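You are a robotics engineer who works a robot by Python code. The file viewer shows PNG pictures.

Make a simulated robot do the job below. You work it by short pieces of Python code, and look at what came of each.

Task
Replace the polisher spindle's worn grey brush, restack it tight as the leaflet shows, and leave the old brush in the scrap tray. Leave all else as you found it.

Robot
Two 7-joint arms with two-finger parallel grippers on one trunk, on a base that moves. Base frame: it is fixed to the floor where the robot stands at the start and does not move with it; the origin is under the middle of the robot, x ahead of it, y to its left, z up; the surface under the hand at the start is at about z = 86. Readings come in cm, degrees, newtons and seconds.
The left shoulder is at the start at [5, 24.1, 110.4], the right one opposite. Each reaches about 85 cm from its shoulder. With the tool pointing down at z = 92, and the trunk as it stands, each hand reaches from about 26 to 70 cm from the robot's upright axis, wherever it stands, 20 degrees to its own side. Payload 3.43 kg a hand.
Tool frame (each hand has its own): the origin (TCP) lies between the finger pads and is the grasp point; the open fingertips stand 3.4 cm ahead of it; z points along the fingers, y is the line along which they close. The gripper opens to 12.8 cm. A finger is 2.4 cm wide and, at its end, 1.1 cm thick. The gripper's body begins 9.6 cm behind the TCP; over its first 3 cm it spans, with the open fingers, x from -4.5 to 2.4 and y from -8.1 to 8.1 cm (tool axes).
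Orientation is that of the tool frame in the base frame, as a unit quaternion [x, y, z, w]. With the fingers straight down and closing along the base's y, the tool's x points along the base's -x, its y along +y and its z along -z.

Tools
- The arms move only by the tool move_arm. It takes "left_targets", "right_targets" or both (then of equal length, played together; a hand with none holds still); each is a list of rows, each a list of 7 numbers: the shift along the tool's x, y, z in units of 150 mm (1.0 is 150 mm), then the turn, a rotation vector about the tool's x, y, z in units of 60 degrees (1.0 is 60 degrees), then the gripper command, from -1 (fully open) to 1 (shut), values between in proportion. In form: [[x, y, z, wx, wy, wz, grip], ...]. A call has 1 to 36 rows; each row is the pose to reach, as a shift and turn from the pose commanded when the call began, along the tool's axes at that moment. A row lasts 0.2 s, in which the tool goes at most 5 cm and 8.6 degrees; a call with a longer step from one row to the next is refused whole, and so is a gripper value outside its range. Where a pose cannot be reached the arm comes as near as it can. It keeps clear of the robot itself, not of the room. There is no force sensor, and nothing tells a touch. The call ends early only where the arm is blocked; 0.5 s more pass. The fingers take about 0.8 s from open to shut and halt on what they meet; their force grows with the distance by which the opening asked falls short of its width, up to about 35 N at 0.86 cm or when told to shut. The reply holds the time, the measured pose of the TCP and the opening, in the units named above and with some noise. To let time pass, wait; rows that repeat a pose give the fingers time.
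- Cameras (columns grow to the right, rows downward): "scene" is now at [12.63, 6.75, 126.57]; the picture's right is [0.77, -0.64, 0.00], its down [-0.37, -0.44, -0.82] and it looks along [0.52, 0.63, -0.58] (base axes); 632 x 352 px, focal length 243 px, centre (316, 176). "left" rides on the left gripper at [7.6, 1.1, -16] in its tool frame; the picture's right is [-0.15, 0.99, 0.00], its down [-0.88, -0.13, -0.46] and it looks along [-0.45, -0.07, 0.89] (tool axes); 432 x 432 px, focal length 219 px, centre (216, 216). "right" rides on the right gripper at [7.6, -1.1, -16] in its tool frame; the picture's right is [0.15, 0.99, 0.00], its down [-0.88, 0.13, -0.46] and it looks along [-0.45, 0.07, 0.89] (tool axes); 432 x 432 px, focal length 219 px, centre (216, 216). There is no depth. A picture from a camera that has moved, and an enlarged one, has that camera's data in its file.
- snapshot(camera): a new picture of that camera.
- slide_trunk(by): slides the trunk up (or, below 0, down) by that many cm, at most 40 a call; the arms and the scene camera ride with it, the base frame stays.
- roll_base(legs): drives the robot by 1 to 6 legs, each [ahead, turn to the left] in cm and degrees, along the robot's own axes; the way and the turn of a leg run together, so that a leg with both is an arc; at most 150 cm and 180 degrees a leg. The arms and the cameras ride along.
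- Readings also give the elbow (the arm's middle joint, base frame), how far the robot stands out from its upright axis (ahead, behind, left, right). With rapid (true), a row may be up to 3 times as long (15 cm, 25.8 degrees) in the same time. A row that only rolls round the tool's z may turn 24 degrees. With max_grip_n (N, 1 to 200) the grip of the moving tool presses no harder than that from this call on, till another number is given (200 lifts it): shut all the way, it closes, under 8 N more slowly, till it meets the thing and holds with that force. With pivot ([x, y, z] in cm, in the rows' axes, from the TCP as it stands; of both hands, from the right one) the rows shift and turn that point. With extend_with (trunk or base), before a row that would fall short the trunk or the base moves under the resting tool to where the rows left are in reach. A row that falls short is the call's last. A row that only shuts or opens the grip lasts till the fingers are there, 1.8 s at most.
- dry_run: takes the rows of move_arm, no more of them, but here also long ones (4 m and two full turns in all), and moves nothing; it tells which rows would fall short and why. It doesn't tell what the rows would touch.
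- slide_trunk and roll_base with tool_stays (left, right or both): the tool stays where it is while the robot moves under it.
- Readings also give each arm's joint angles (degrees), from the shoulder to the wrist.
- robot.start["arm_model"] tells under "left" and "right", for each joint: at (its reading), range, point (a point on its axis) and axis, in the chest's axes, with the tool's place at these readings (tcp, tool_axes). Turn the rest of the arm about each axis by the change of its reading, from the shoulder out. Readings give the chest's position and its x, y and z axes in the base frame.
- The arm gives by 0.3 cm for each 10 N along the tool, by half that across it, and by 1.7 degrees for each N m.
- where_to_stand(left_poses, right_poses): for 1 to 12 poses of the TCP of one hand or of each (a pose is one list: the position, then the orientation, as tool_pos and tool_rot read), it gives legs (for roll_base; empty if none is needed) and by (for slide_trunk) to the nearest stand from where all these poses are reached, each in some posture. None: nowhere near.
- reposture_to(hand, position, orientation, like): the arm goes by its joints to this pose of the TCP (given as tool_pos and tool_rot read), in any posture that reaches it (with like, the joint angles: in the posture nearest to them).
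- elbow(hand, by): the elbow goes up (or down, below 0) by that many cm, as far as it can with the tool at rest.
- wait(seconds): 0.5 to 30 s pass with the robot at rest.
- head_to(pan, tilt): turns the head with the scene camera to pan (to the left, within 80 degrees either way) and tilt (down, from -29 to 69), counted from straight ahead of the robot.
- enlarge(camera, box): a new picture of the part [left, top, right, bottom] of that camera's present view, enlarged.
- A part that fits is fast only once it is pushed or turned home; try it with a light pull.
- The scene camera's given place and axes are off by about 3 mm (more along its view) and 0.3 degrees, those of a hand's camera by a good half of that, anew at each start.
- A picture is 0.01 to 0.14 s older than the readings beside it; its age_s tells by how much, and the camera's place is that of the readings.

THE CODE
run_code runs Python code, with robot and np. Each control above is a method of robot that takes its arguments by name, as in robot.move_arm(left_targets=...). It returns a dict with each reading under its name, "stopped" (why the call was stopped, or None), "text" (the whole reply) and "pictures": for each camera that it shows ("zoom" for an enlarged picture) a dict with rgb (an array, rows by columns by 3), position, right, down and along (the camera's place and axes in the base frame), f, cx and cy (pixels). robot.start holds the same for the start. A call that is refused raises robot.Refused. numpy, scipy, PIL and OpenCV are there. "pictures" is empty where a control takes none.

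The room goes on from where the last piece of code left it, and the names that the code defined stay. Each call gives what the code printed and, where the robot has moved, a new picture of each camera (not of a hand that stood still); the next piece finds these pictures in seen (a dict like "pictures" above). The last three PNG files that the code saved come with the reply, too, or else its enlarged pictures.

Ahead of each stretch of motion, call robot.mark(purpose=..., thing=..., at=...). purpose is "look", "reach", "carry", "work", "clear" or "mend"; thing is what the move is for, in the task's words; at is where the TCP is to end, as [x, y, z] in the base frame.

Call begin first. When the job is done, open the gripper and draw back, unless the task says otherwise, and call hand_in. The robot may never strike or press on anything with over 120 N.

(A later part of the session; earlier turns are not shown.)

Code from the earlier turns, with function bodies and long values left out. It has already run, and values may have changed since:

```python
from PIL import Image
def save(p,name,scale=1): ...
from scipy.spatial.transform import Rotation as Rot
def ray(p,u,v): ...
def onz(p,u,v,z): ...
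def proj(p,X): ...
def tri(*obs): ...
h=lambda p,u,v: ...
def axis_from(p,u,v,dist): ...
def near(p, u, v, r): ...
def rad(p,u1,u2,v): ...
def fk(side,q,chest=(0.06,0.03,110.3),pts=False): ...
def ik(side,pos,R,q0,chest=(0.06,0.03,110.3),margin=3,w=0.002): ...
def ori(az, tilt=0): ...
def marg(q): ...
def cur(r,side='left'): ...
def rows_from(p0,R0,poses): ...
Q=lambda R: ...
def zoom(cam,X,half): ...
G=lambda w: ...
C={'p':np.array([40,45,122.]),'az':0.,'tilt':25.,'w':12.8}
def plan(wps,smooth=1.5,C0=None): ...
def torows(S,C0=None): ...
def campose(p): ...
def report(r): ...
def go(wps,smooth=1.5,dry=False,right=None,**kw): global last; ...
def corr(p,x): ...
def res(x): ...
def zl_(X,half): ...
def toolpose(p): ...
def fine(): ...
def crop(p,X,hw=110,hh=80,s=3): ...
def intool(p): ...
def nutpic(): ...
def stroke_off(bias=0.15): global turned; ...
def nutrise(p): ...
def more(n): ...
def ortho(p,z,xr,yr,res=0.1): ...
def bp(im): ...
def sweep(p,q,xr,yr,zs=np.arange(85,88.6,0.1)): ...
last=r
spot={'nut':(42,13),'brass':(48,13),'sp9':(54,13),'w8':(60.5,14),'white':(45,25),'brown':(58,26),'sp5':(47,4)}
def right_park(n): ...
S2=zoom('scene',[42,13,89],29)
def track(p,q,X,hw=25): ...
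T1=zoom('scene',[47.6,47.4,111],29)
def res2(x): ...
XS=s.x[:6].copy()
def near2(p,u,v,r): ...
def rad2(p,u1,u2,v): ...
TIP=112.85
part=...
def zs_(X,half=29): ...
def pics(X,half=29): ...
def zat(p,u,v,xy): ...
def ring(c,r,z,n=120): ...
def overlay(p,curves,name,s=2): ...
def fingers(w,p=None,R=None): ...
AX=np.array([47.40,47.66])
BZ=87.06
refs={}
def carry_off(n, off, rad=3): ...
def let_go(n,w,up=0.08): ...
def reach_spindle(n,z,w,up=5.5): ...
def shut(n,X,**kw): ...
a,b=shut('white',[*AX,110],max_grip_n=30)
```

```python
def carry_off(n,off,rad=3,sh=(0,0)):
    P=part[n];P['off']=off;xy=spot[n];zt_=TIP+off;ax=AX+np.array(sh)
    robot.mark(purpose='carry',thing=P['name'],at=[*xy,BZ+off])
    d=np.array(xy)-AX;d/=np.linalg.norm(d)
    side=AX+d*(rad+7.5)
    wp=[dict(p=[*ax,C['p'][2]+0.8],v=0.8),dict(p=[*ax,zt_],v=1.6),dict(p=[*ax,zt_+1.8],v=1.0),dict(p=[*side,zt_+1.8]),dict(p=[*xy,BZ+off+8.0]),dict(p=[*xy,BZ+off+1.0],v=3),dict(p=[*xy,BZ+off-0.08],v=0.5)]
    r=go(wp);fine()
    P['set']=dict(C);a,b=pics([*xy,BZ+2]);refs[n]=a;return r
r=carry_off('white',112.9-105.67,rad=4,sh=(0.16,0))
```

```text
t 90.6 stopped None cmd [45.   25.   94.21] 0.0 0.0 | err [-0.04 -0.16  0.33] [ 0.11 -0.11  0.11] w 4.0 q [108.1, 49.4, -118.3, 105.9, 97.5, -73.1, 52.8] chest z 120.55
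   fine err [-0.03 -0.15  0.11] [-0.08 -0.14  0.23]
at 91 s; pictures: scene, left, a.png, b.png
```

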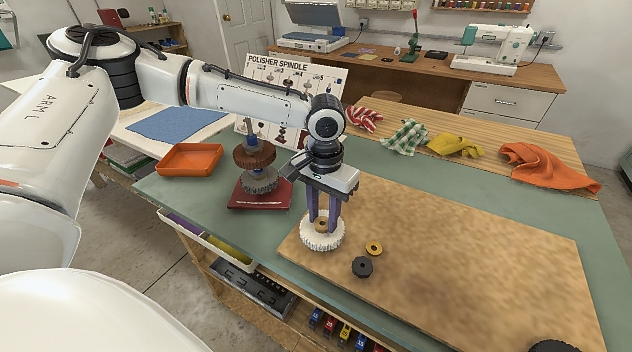

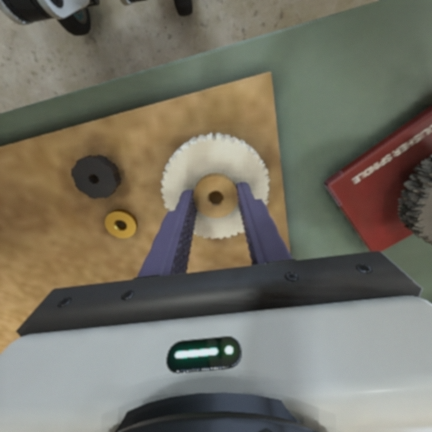

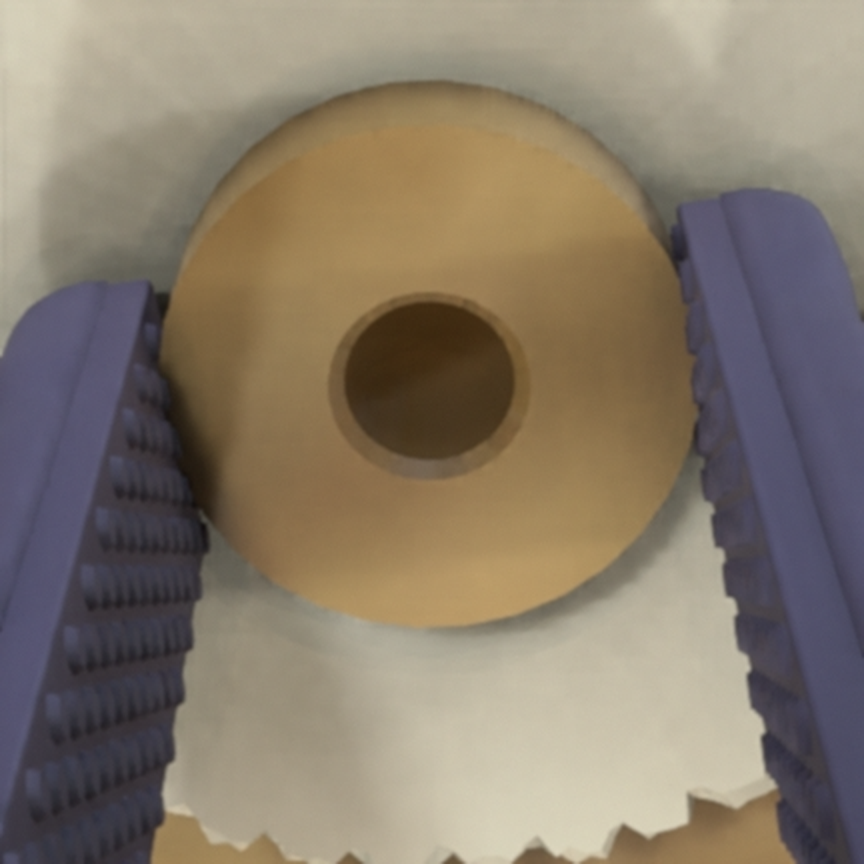

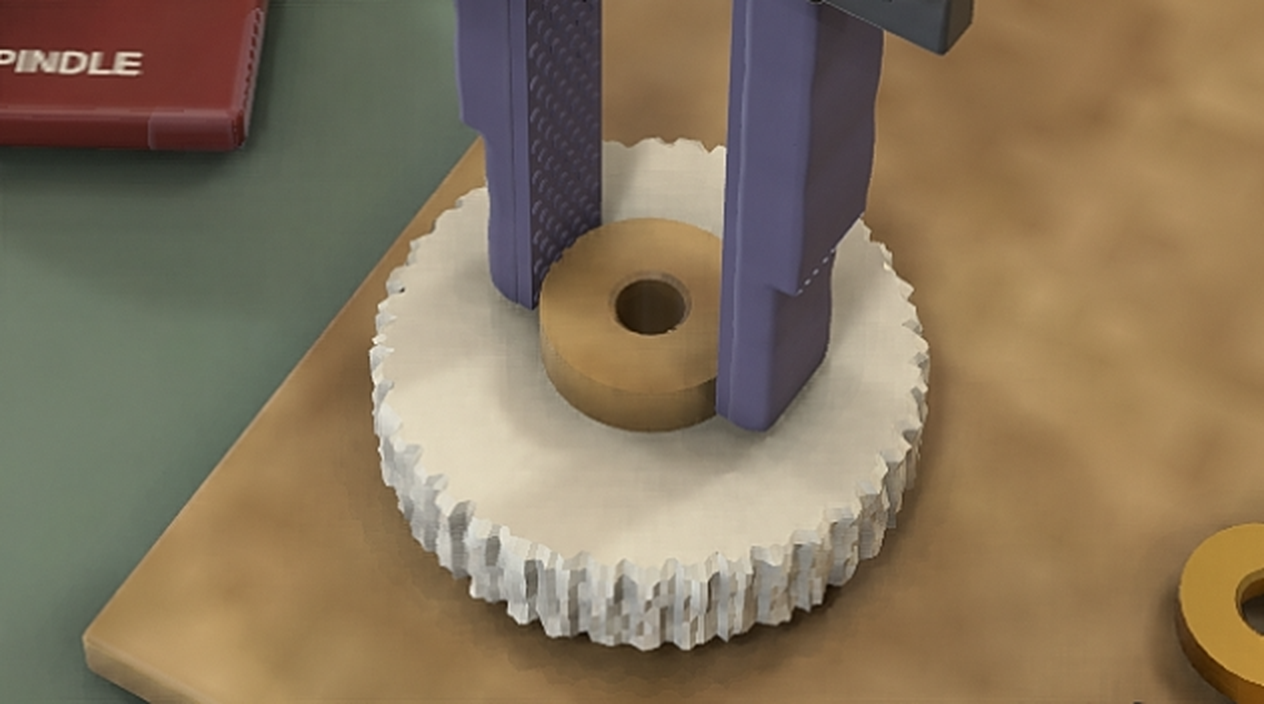

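```python
def est():
    p1,_=cur(last);p2,_=toolpose(robot.snapshot(camera='left')['pictures']['left'])
    p3,_=fk('left',last['left_joint angles'],(0,0,last['chest position'][2]))
    e=np.array([p1,p2,p3])-C['p'];print('   errs',e[0],e[1],e[2]);return e.mean(0)
def reach_spindle(n,z,w,up=5.5):
    robot.mark(purpose='reach',thing=part[n]['name'],at=[*AX,z])
    d=C['p'][:2]-AX;d/=np.linalg.norm(d)
    go([dict(d=[0,0,up],v=3),dict(p=[*(AX+d*13),118.0],w=w),dict(p=[*AX,118.5]),dict(p=[*AX,116.5],v=2),dict(p=[*AX,z+2.0],v=2.5),dict(p=[*AX,z],v=0.8)]);return est()
def shut(n,X,**kw):
    r=go([dict(w=0,n=1)],smooth=0,**kw);est();a,b=pics(X);refs[n+'0']=a;return a,b
let_go('white',6.0,0.15)
e=reach_spindle('sp9',107.5,4.8,up=3)
a,b=pics([*AX,106]);print(2*proj(a,[[0,0,107.5-105.65],[0,0,107.5-TIP]]))
Pn=zs_([47.4,47.6,89]);overlay(Pn,[np.array([[46.57,37.36,87.56],[48.05,58.06,87.72]]),ring(AX,2.6,103.65,60),ring(AX,5.3,93.2,60)],'c.png')
```

```text
t 91.8 stopped None cmd [45.   25.   94.36] 0.0 0.0 | err [ 0.01 -0.12  0.02] [ 0.   -0.11  0.11] w 6.0 q [108.0, 49.4, -118.2, 105.7, 97.5, -73.1, 52.5] chest z 120.54
t 95.8 stopped None cmd [ 47.4   47.66 107.5 ] 0.0 0.0 | err [ 0.02 -0.07  0.01] [0.11 0.   0.11] w 4.85 q [123.4, 65.1, -117.4, 79.1, 102.5, -95.7, 11.4] chest z 120.27
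   errs [ 0.02 -0.07  0.01] [0.13 0.06 0.01] [ 0.02 -0.1  -0.04]
[[ 433.17  458.36]
 [ 435.83 1047.28]]
at 96 s; pictures: scene, left, a.png, b.png, c.png
```

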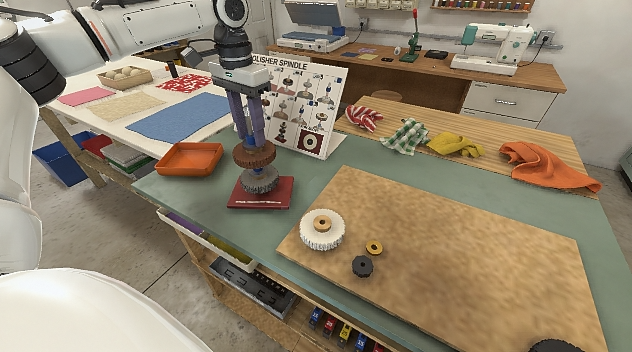

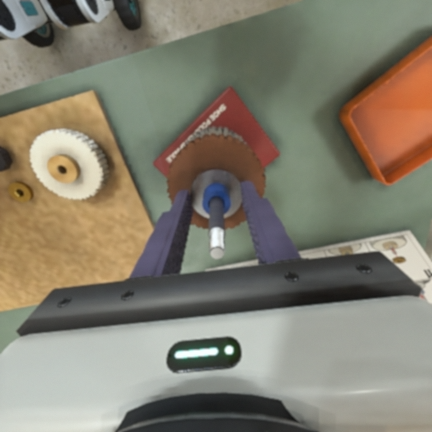

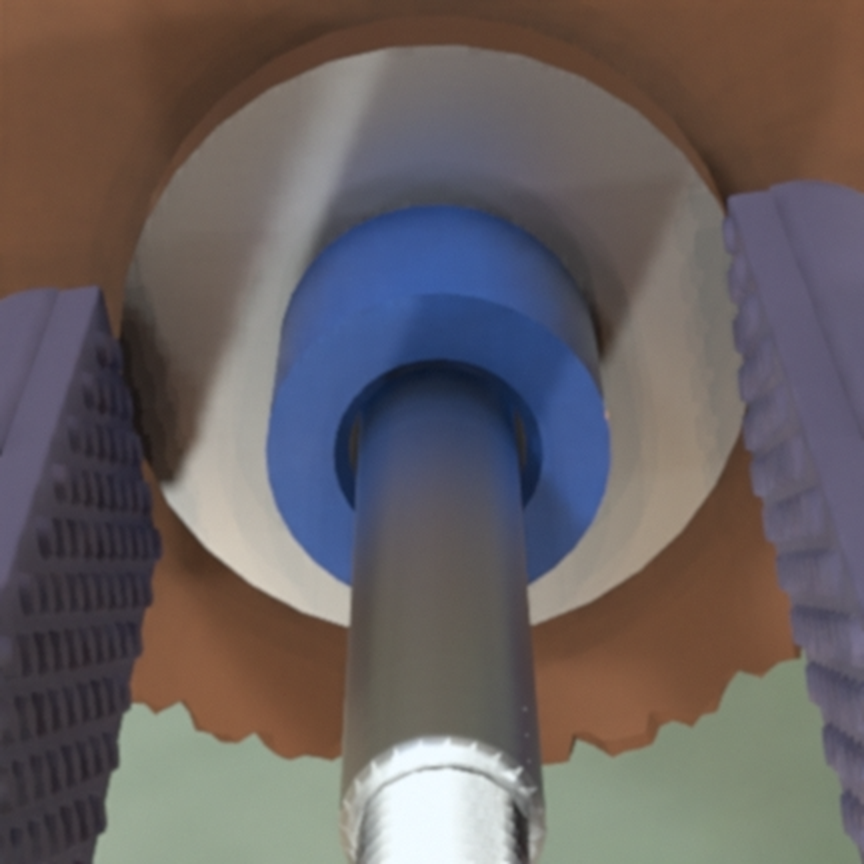

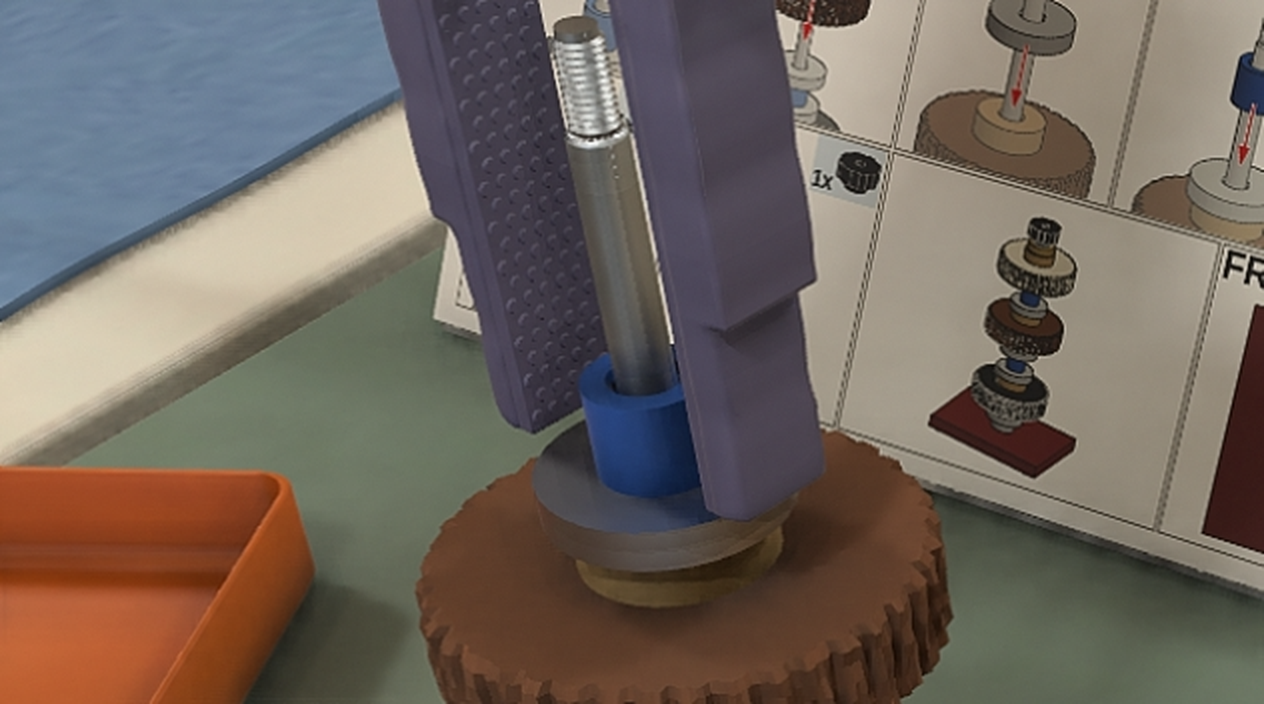

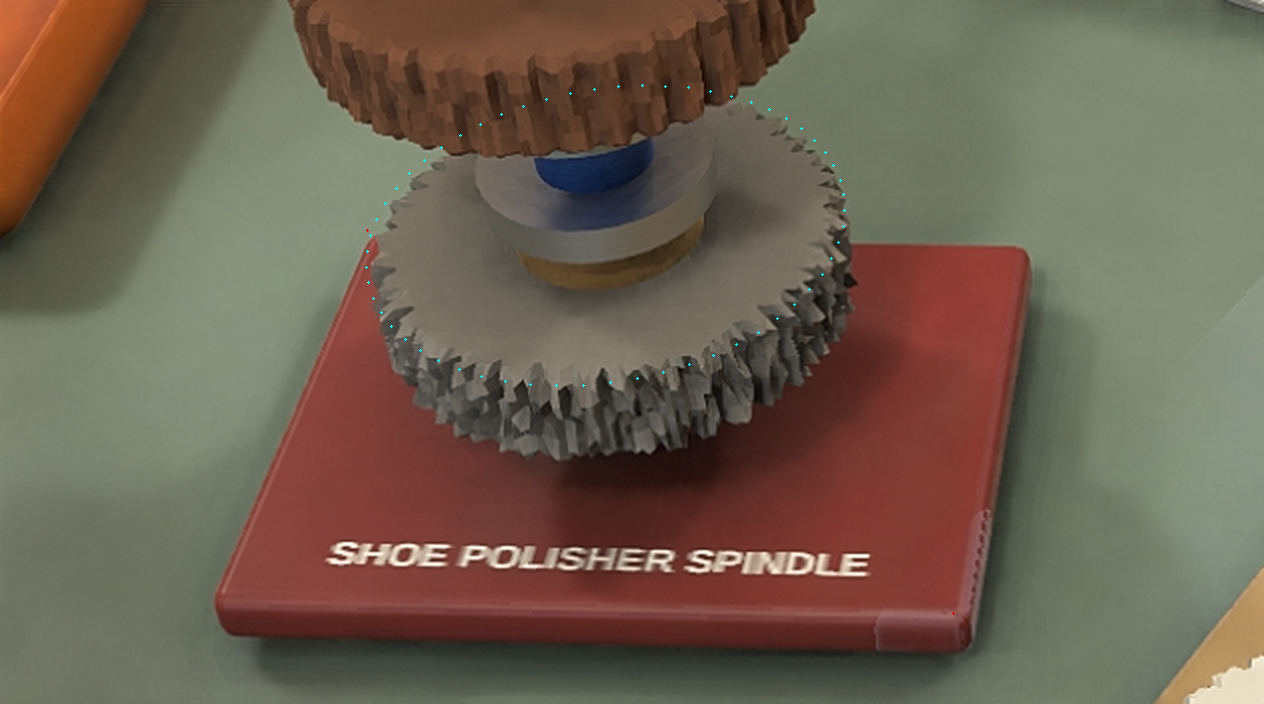

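```python
a,b=shut('sp9',[*AX,106],max_grip_n=22)
assert 2.2<last['left_grip_width']<2.7
r=carry_off('sp9',107.5-103.66,sh=(0.02,0.01))
```

```text
t 97.3 stopped None cmd [ 47.4   47.66 107.5 ] 0.0 0.0 | err [ 0.03 -0.1   0.  ] [ 0.11 -0.11  0.11] w 2.52 q [123.3, 65.1, -117.3, 79.1, 102.4, -95.7, 11.4] chest z 120.28
   errs [ 0.03 -0.1   0.  ] [0.14 0.02 0.  ] [ 0.03 -0.08 -0.05]
t 102.5 stopped None cmd [54.   13.   90.82] 0.0 0.0 | err [-0.03  0.03  0.1 ] [ 0.   -0.11  0.11] w 2.52 q [98.8, 21.3, -115.8, 75.7, 104.0, -70.4, 50.3] chest z 120.5
   fine err [0.12 0.3  0.05] [-0.03 -0.15 -0.01]
at 103 s; pictures: scene, left, a.png, b.png
```

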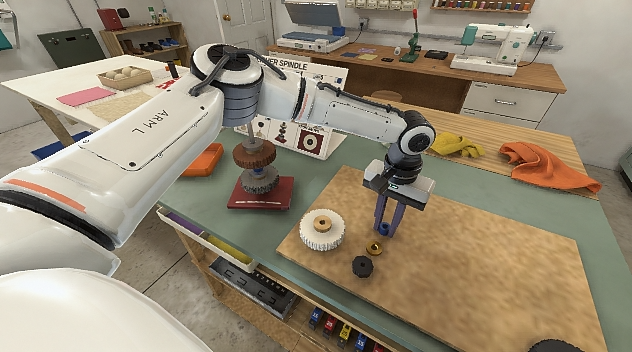

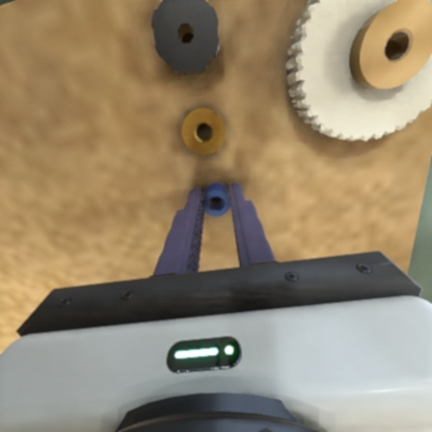

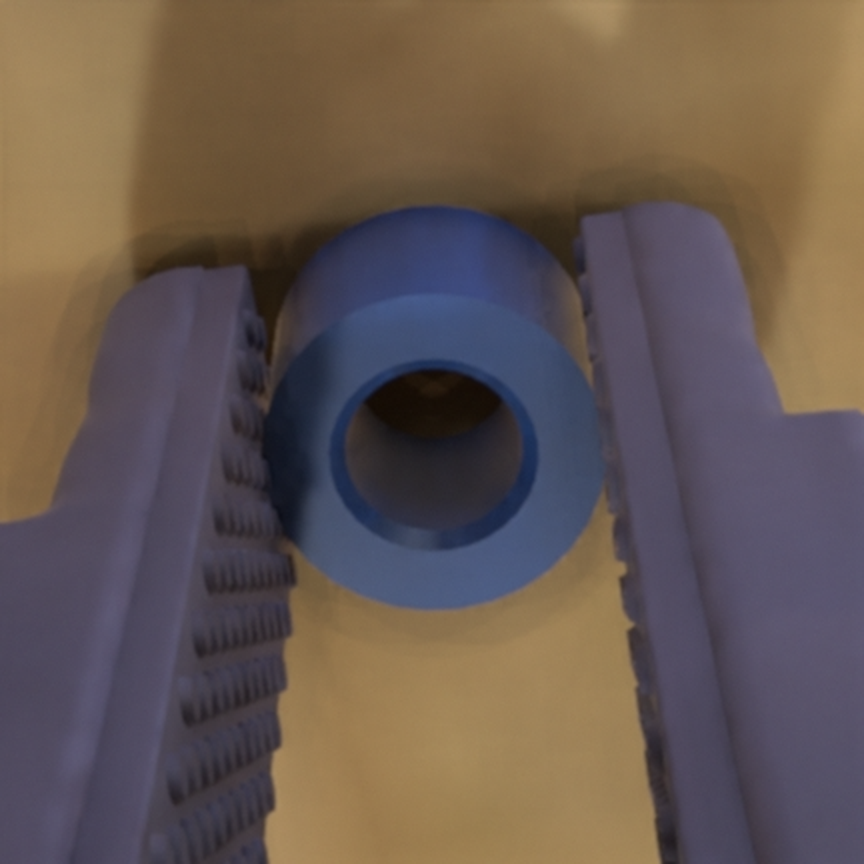

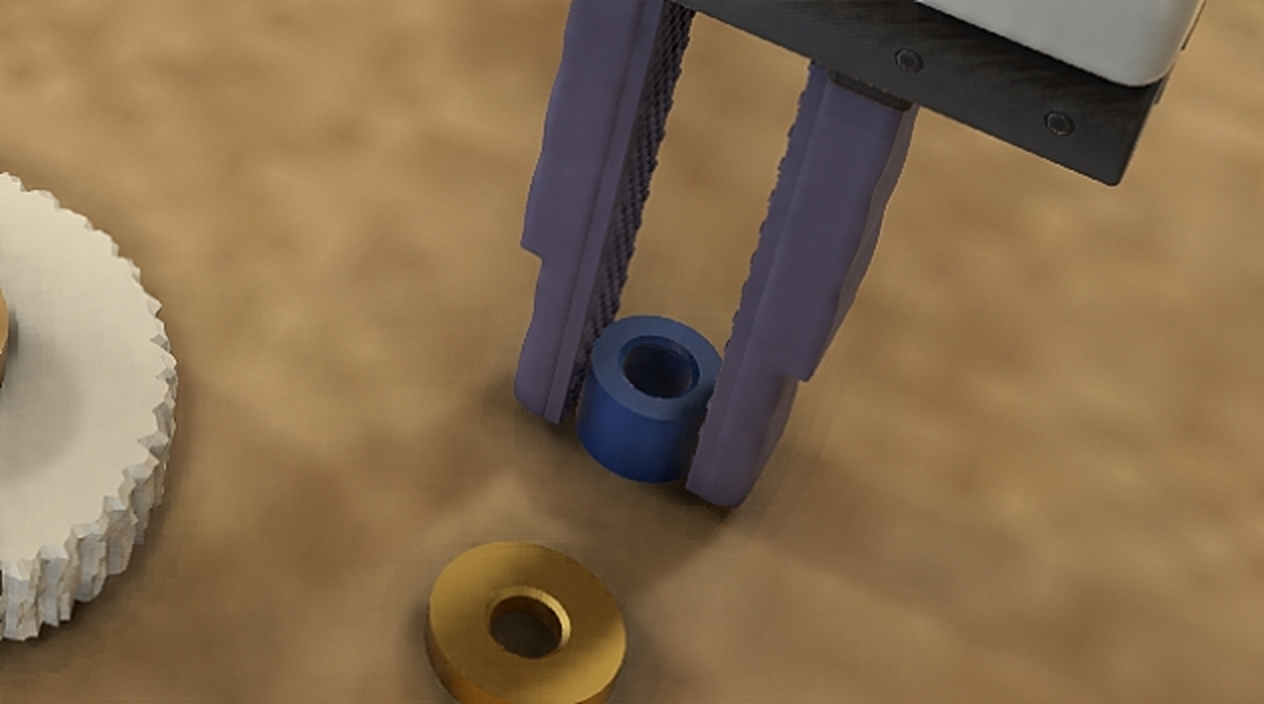

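```python
let_go('sp9',4.4)
e=reach_spindle('w8',106.48,7.2,up=4)
a,b=pics([*AX,104]);print(2*proj(a,[[0,0,106.48-103.65]]))
overlay(a,[ring([0,0],2.6,106.48-103.65,60),ring([0,0],0.78,106.48-103.65,30)],'a.png')
go([dict(p=[*AX,118.5]),dict(p=[51,38,118.5]),dict(p=[60.5,14,98]),dict(p=[60.5,14,90.7])],dry=True)
```

```text
t 103.9 stopped None cmd [54.  13.  90.9] 0.0 0.0 | err [ 0.02  0.03 -0.04] [0.11 0.   0.11] w 4.4 q [98.7, 21.2, -115.8, 75.9, 103.9, -70.4, 50.6] chest z 120.49
t 108.4 stopped None cmd [ 47.4   47.66 106.48] 0.0 0.0 | err [-0.19 -0.06 -0.19] [-0.11 -0.23  0.  ] w 7.11 q [121.4, 66.1, -116.4, 80.0, 101.6, -94.6, 11.5] chest z 120.48
   errs [-0.19 -0.06 -0.19] [-0.13  0.04 -0.14] [-0.1   0.01 -0.07]
[[432.94 406.94]]
17 rows; every row is in reach
at 108 s; pictures: scene, left, b.png, a.png
```

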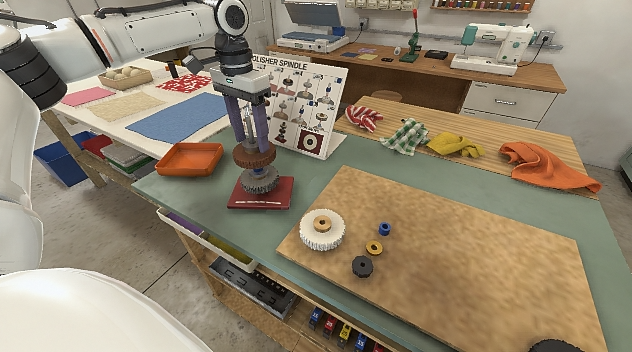

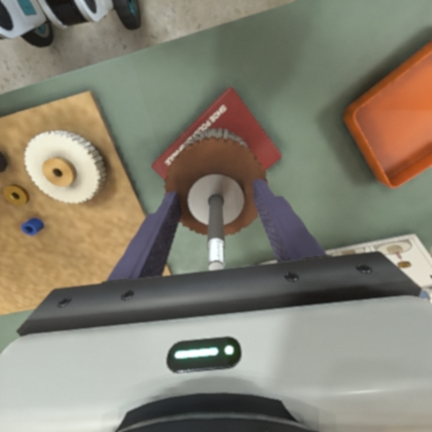

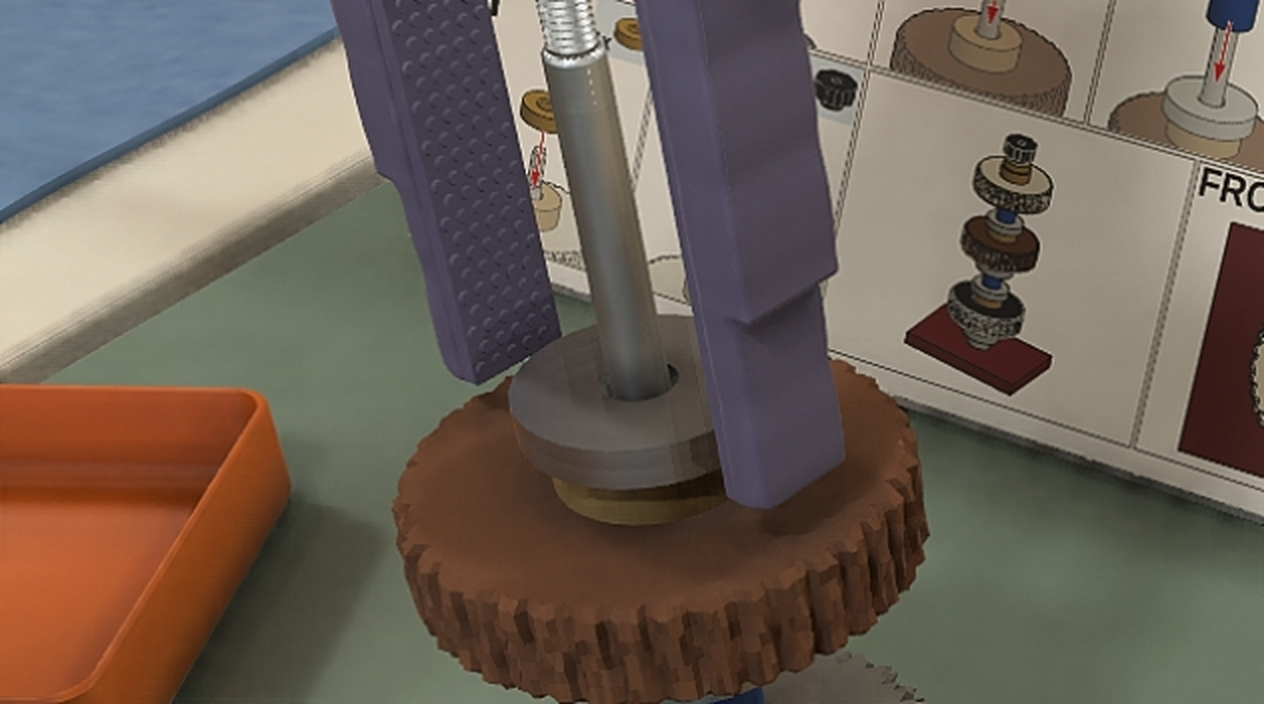

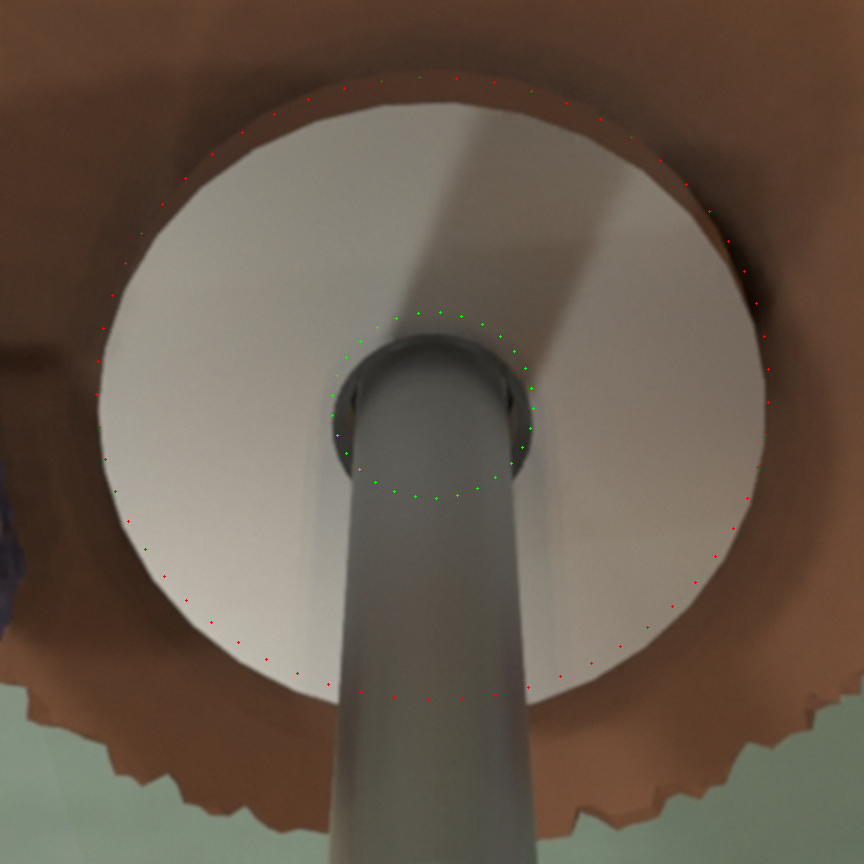

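```python
def shut(n,X,d=None,**kw):
    wp=[dict(w=0,n=1)] if d is None else [dict(d=d,n=1),dict(w=0,n=1)]
    r=go(wp,smooth=0,**kw);e=est();a,b=pics(X);refs[n+'0']=a;return e
e=shut('w8',[*AX,104],d=[0.05,0,0.14],max_grip_n=25)
assert 4.8<last['left_grip_width']<5.3
off=C['p'][2]+e[2]-102.75;print(off)
r=carry_off('w8',off,sh=(-0.03,0))
Image.fromarray(np.hstack([refs['w80']['rgb'],refs['w8']['rgb']])).resize((1728,864),Image.LANCZOS).save('a.png')
```

```text
t 109.7 stopped None cmd [ 47.45  47.66 106.62] 0.0 0.0 | err [-0.05  0.01 -0.12] [-0.11 -0.23  0.  ] w 5.13 q [121.3, 65.7, -116.3, 79.6, 101.8, -94.7, 11.4] chest z 120.48
   errs [-0.05  0.01 -0.12] [-0.11  0.02 -0.23] [-0.01 -0.1  -0.11]
3.718160859228334
t 114.9 stopped None cmd [60.5 14.  90.7] 0.0 0.0 | err [ 0.05 -0.04  0.05] [-0.11 -0.23  0.  ] w 5.13 q [94.3, 12.8, -114.8, 51.6, 108.6, -74.1, 35.3] chest z 120.54
   fine err [ 0.1   0.05 -0.02] [-0.13 -0.03 -0.17]
at 115 s; pictures: scene, left, b.png, a.png
```

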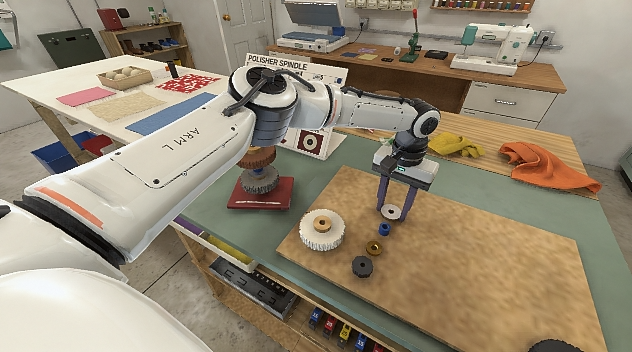

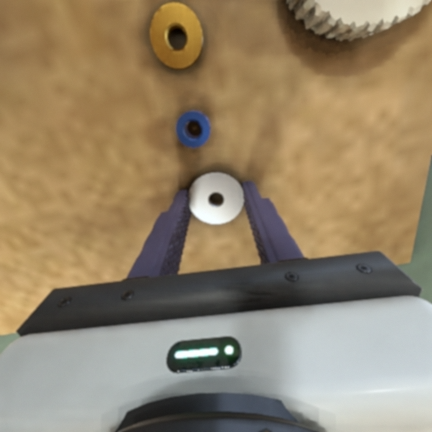

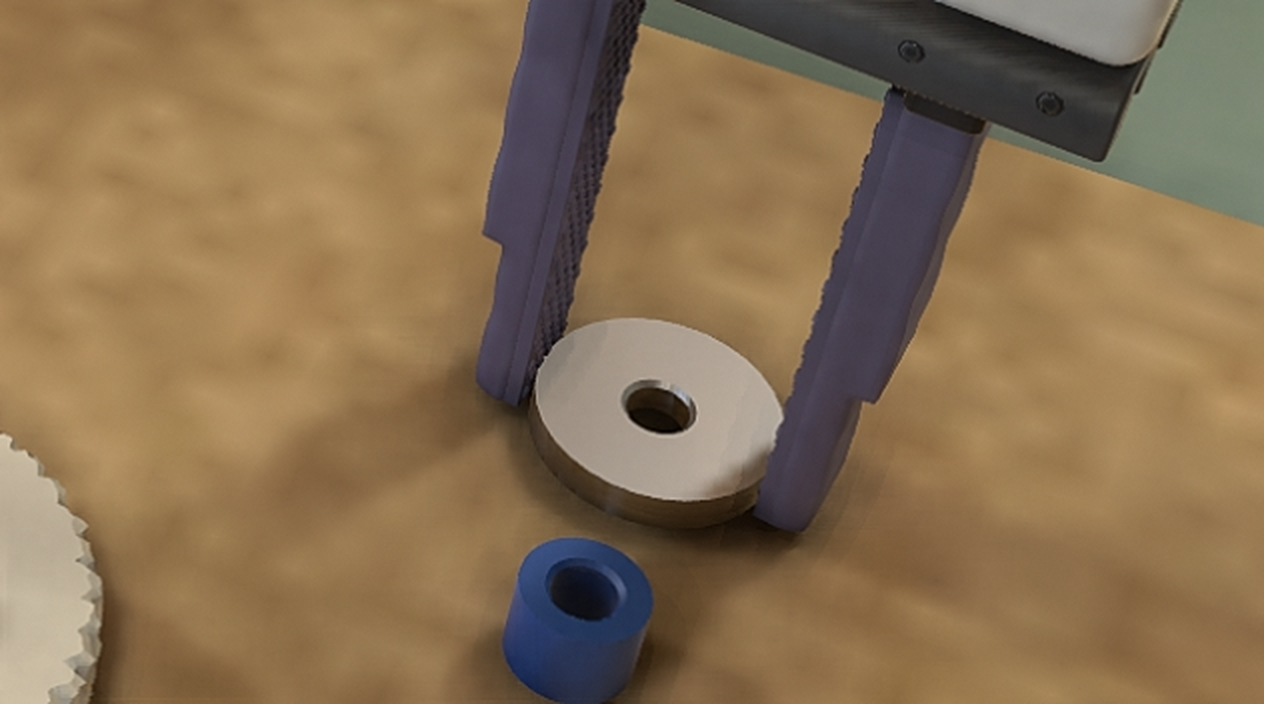

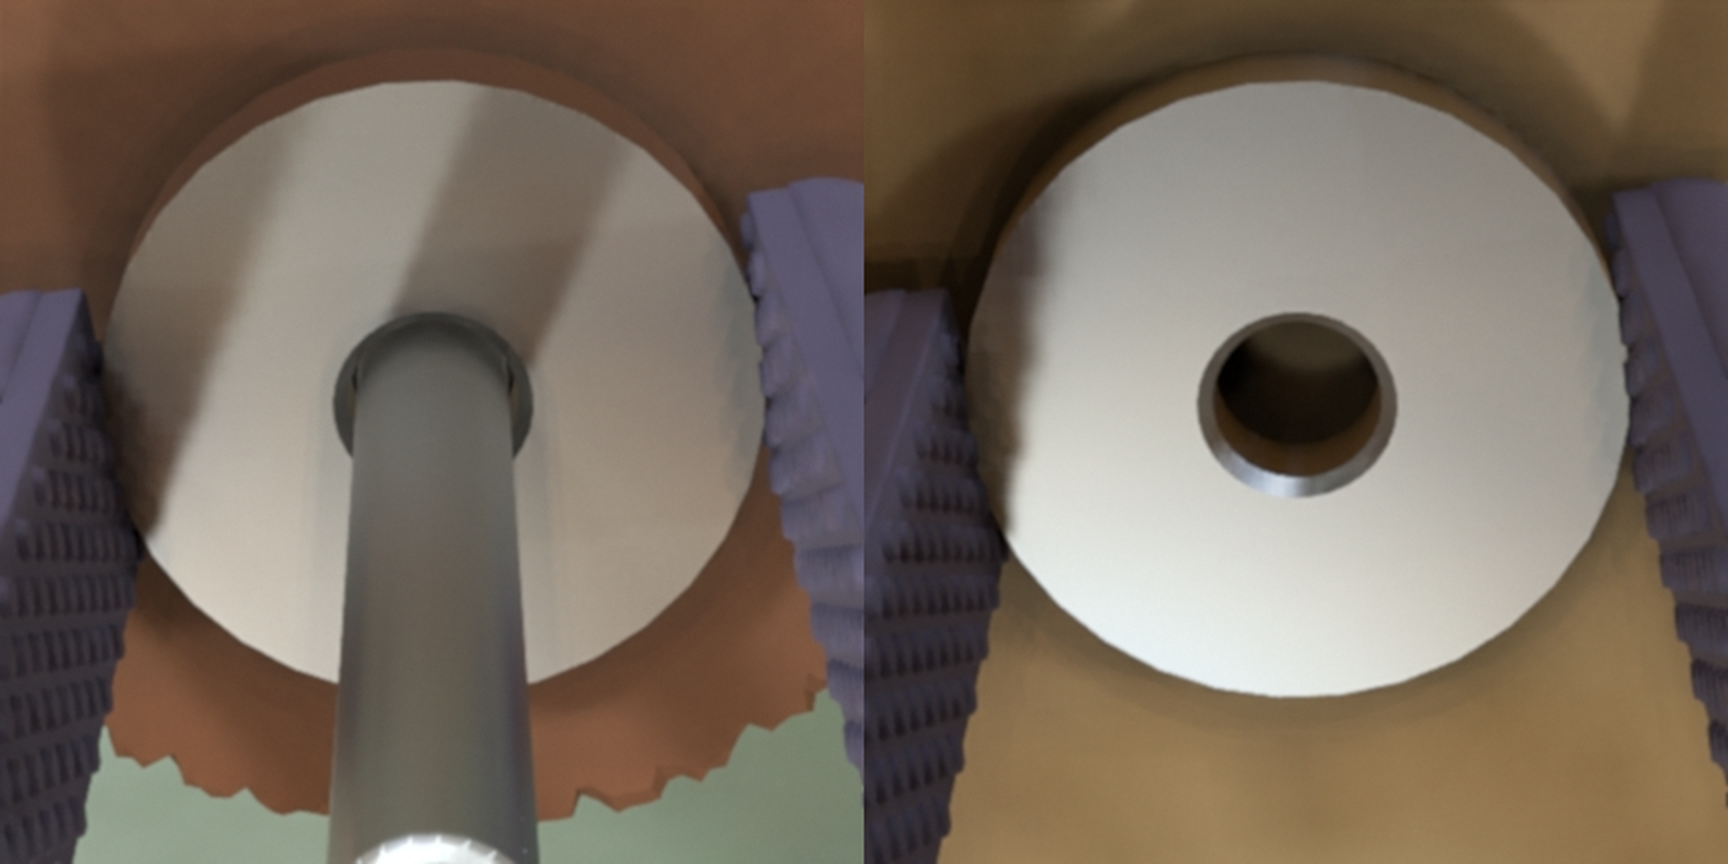

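```python
let_go('w8',7.0,0.05)
e=reach_spindle('brown',105.45,6.2,up=4)
a,b=pics([*AX,104]);zt_=105.45+e[2]-102.75
overlay(a,[ring([0,0],2.1,zt_,60),ring([0,0],0.78,zt_,30)],'a.png')
go([dict(p=[*AX,122]),dict(p=[52.5,37.4,122]),dict(p=[58,26,102]),dict(p=[58,26,94.3])],dry=True)
```

```text
t 116.0 stopped None cmd [60.5  14.   90.75] 0.0 0.0 | err [0.13 0.06 0.  ] [-0.11 -0.23  0.  ] w 6.99 q [94.2, 12.8, -114.8, 51.3, 108.6, -74.2, 35.0] chest z 120.54
t 120.5 stopped None cmd [ 47.4   47.66 105.45] 0.0 0.0 | err [ 0.06 -0.01 -0.03] [-0.11 -0.11 -0.11] w 6.29 q [119.7, 66.2, -115.9, 79.8, 101.2, -93.6, 11.2] chest z 120.49
   errs [ 0.06 -0.01 -0.03] [0.1  0.21 0.16] [ 0.05  0.12 -0.02]
16 rows; every row is in reach
at 120 s; pictures: scene, left, b.png, a.png
```

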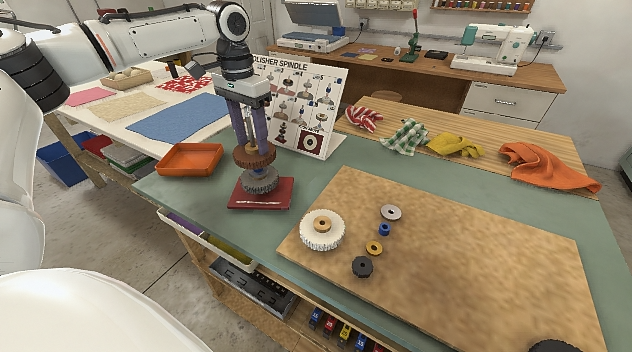

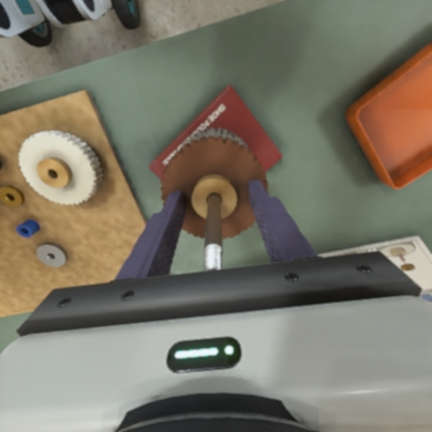

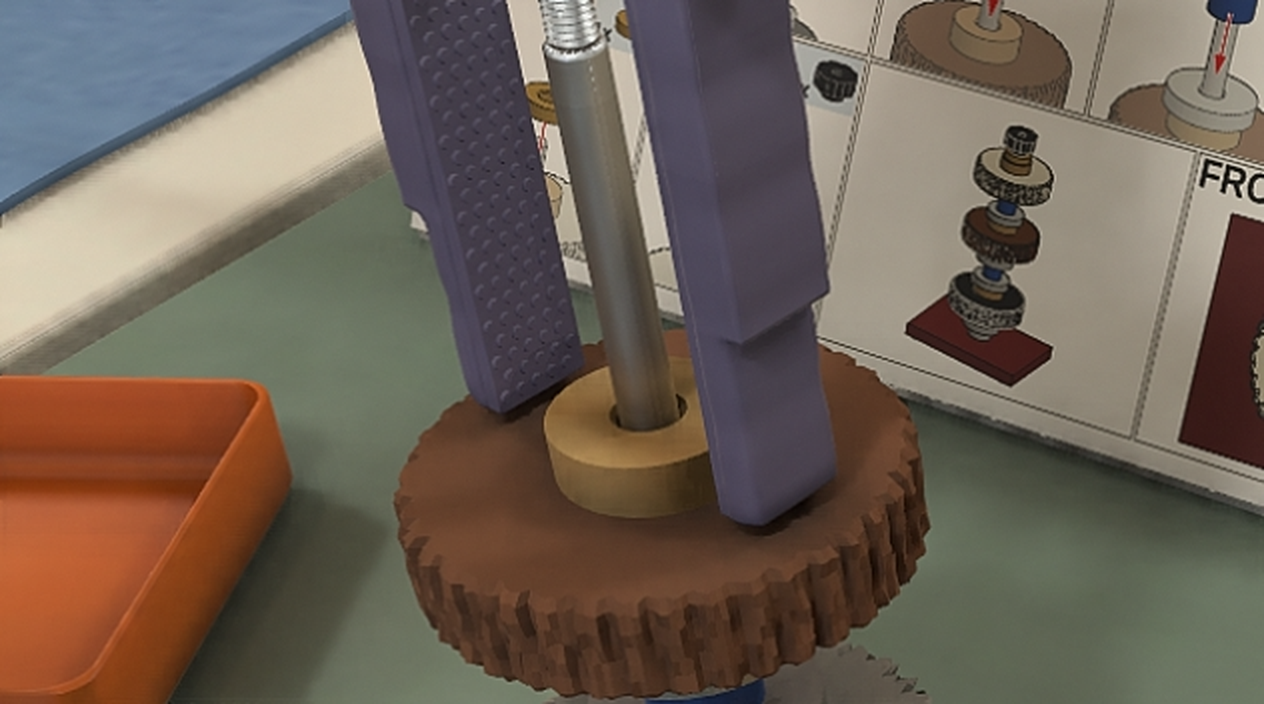

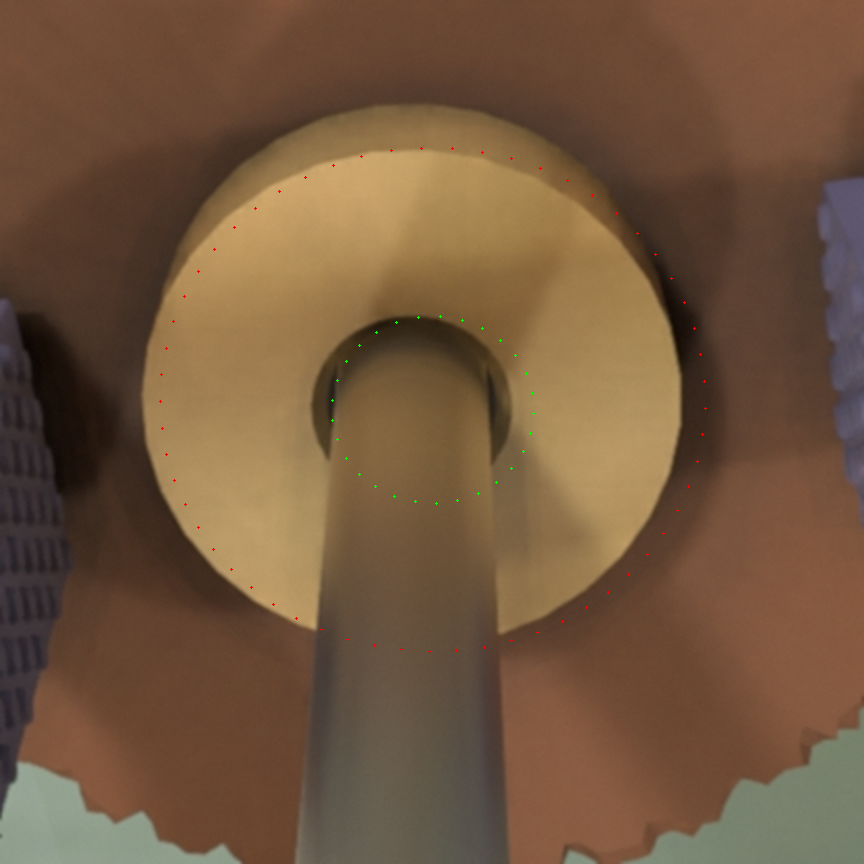

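```python
e=shut('brown',[*AX,104],d=[0,-0.1,0],max_grip_n=30)
assert 3.8<last['left_grip_width']<4.3
off=C['p'][2]+e[2]-98.15;print(off)
r=carry_off('brown',off,rad=4,sh=(0.0,-0.02))
Image.fromarray(np.hstack([refs['brown0']['rgb'],refs['brown']['rgb']])).resize((1728,864),Image.LANCZOS).save('a.png')
Pm=zs_([*AX,96]);overlay(Pm,[ring(AX,2.6,98.15,60),ring(AX,2.6,97.25,60),ring(AX,2.6,95.25,60),ring(AX,2.6,94.35,60)],'c.png')
```

```text
t 121.7 stopped None cmd [ 47.4   47.56 105.45] 0.0 0.0 | err [0.15 0.07 0.03] [-0.11 -0.23 -0.11] w 4.12 q [119.7, 66.2, -115.8, 80.2, 101.1, -93.6, 11.6] chest z 120.49
   errs [0.15 0.07 0.03] [0.14 0.09 0.  ] [ 0.04  0.04 -0.01]
7.3072204147106845
t 127.1 stopped None cmd [58.   26.   94.29] 0.0 0.0 | err [0.15 0.11 0.07] [-0.11 -0.23 -0.11] w 4.12 q [100.2, 32.8, -114.1, 66.9, 105.5, -76.5, 30.4] chest z 120.37
   fine err [0.07 0.26 0.16] [-0.23 -0.04 -0.16]
at 127 s; pictures: scene, left, b.png, a.png, c.png
```

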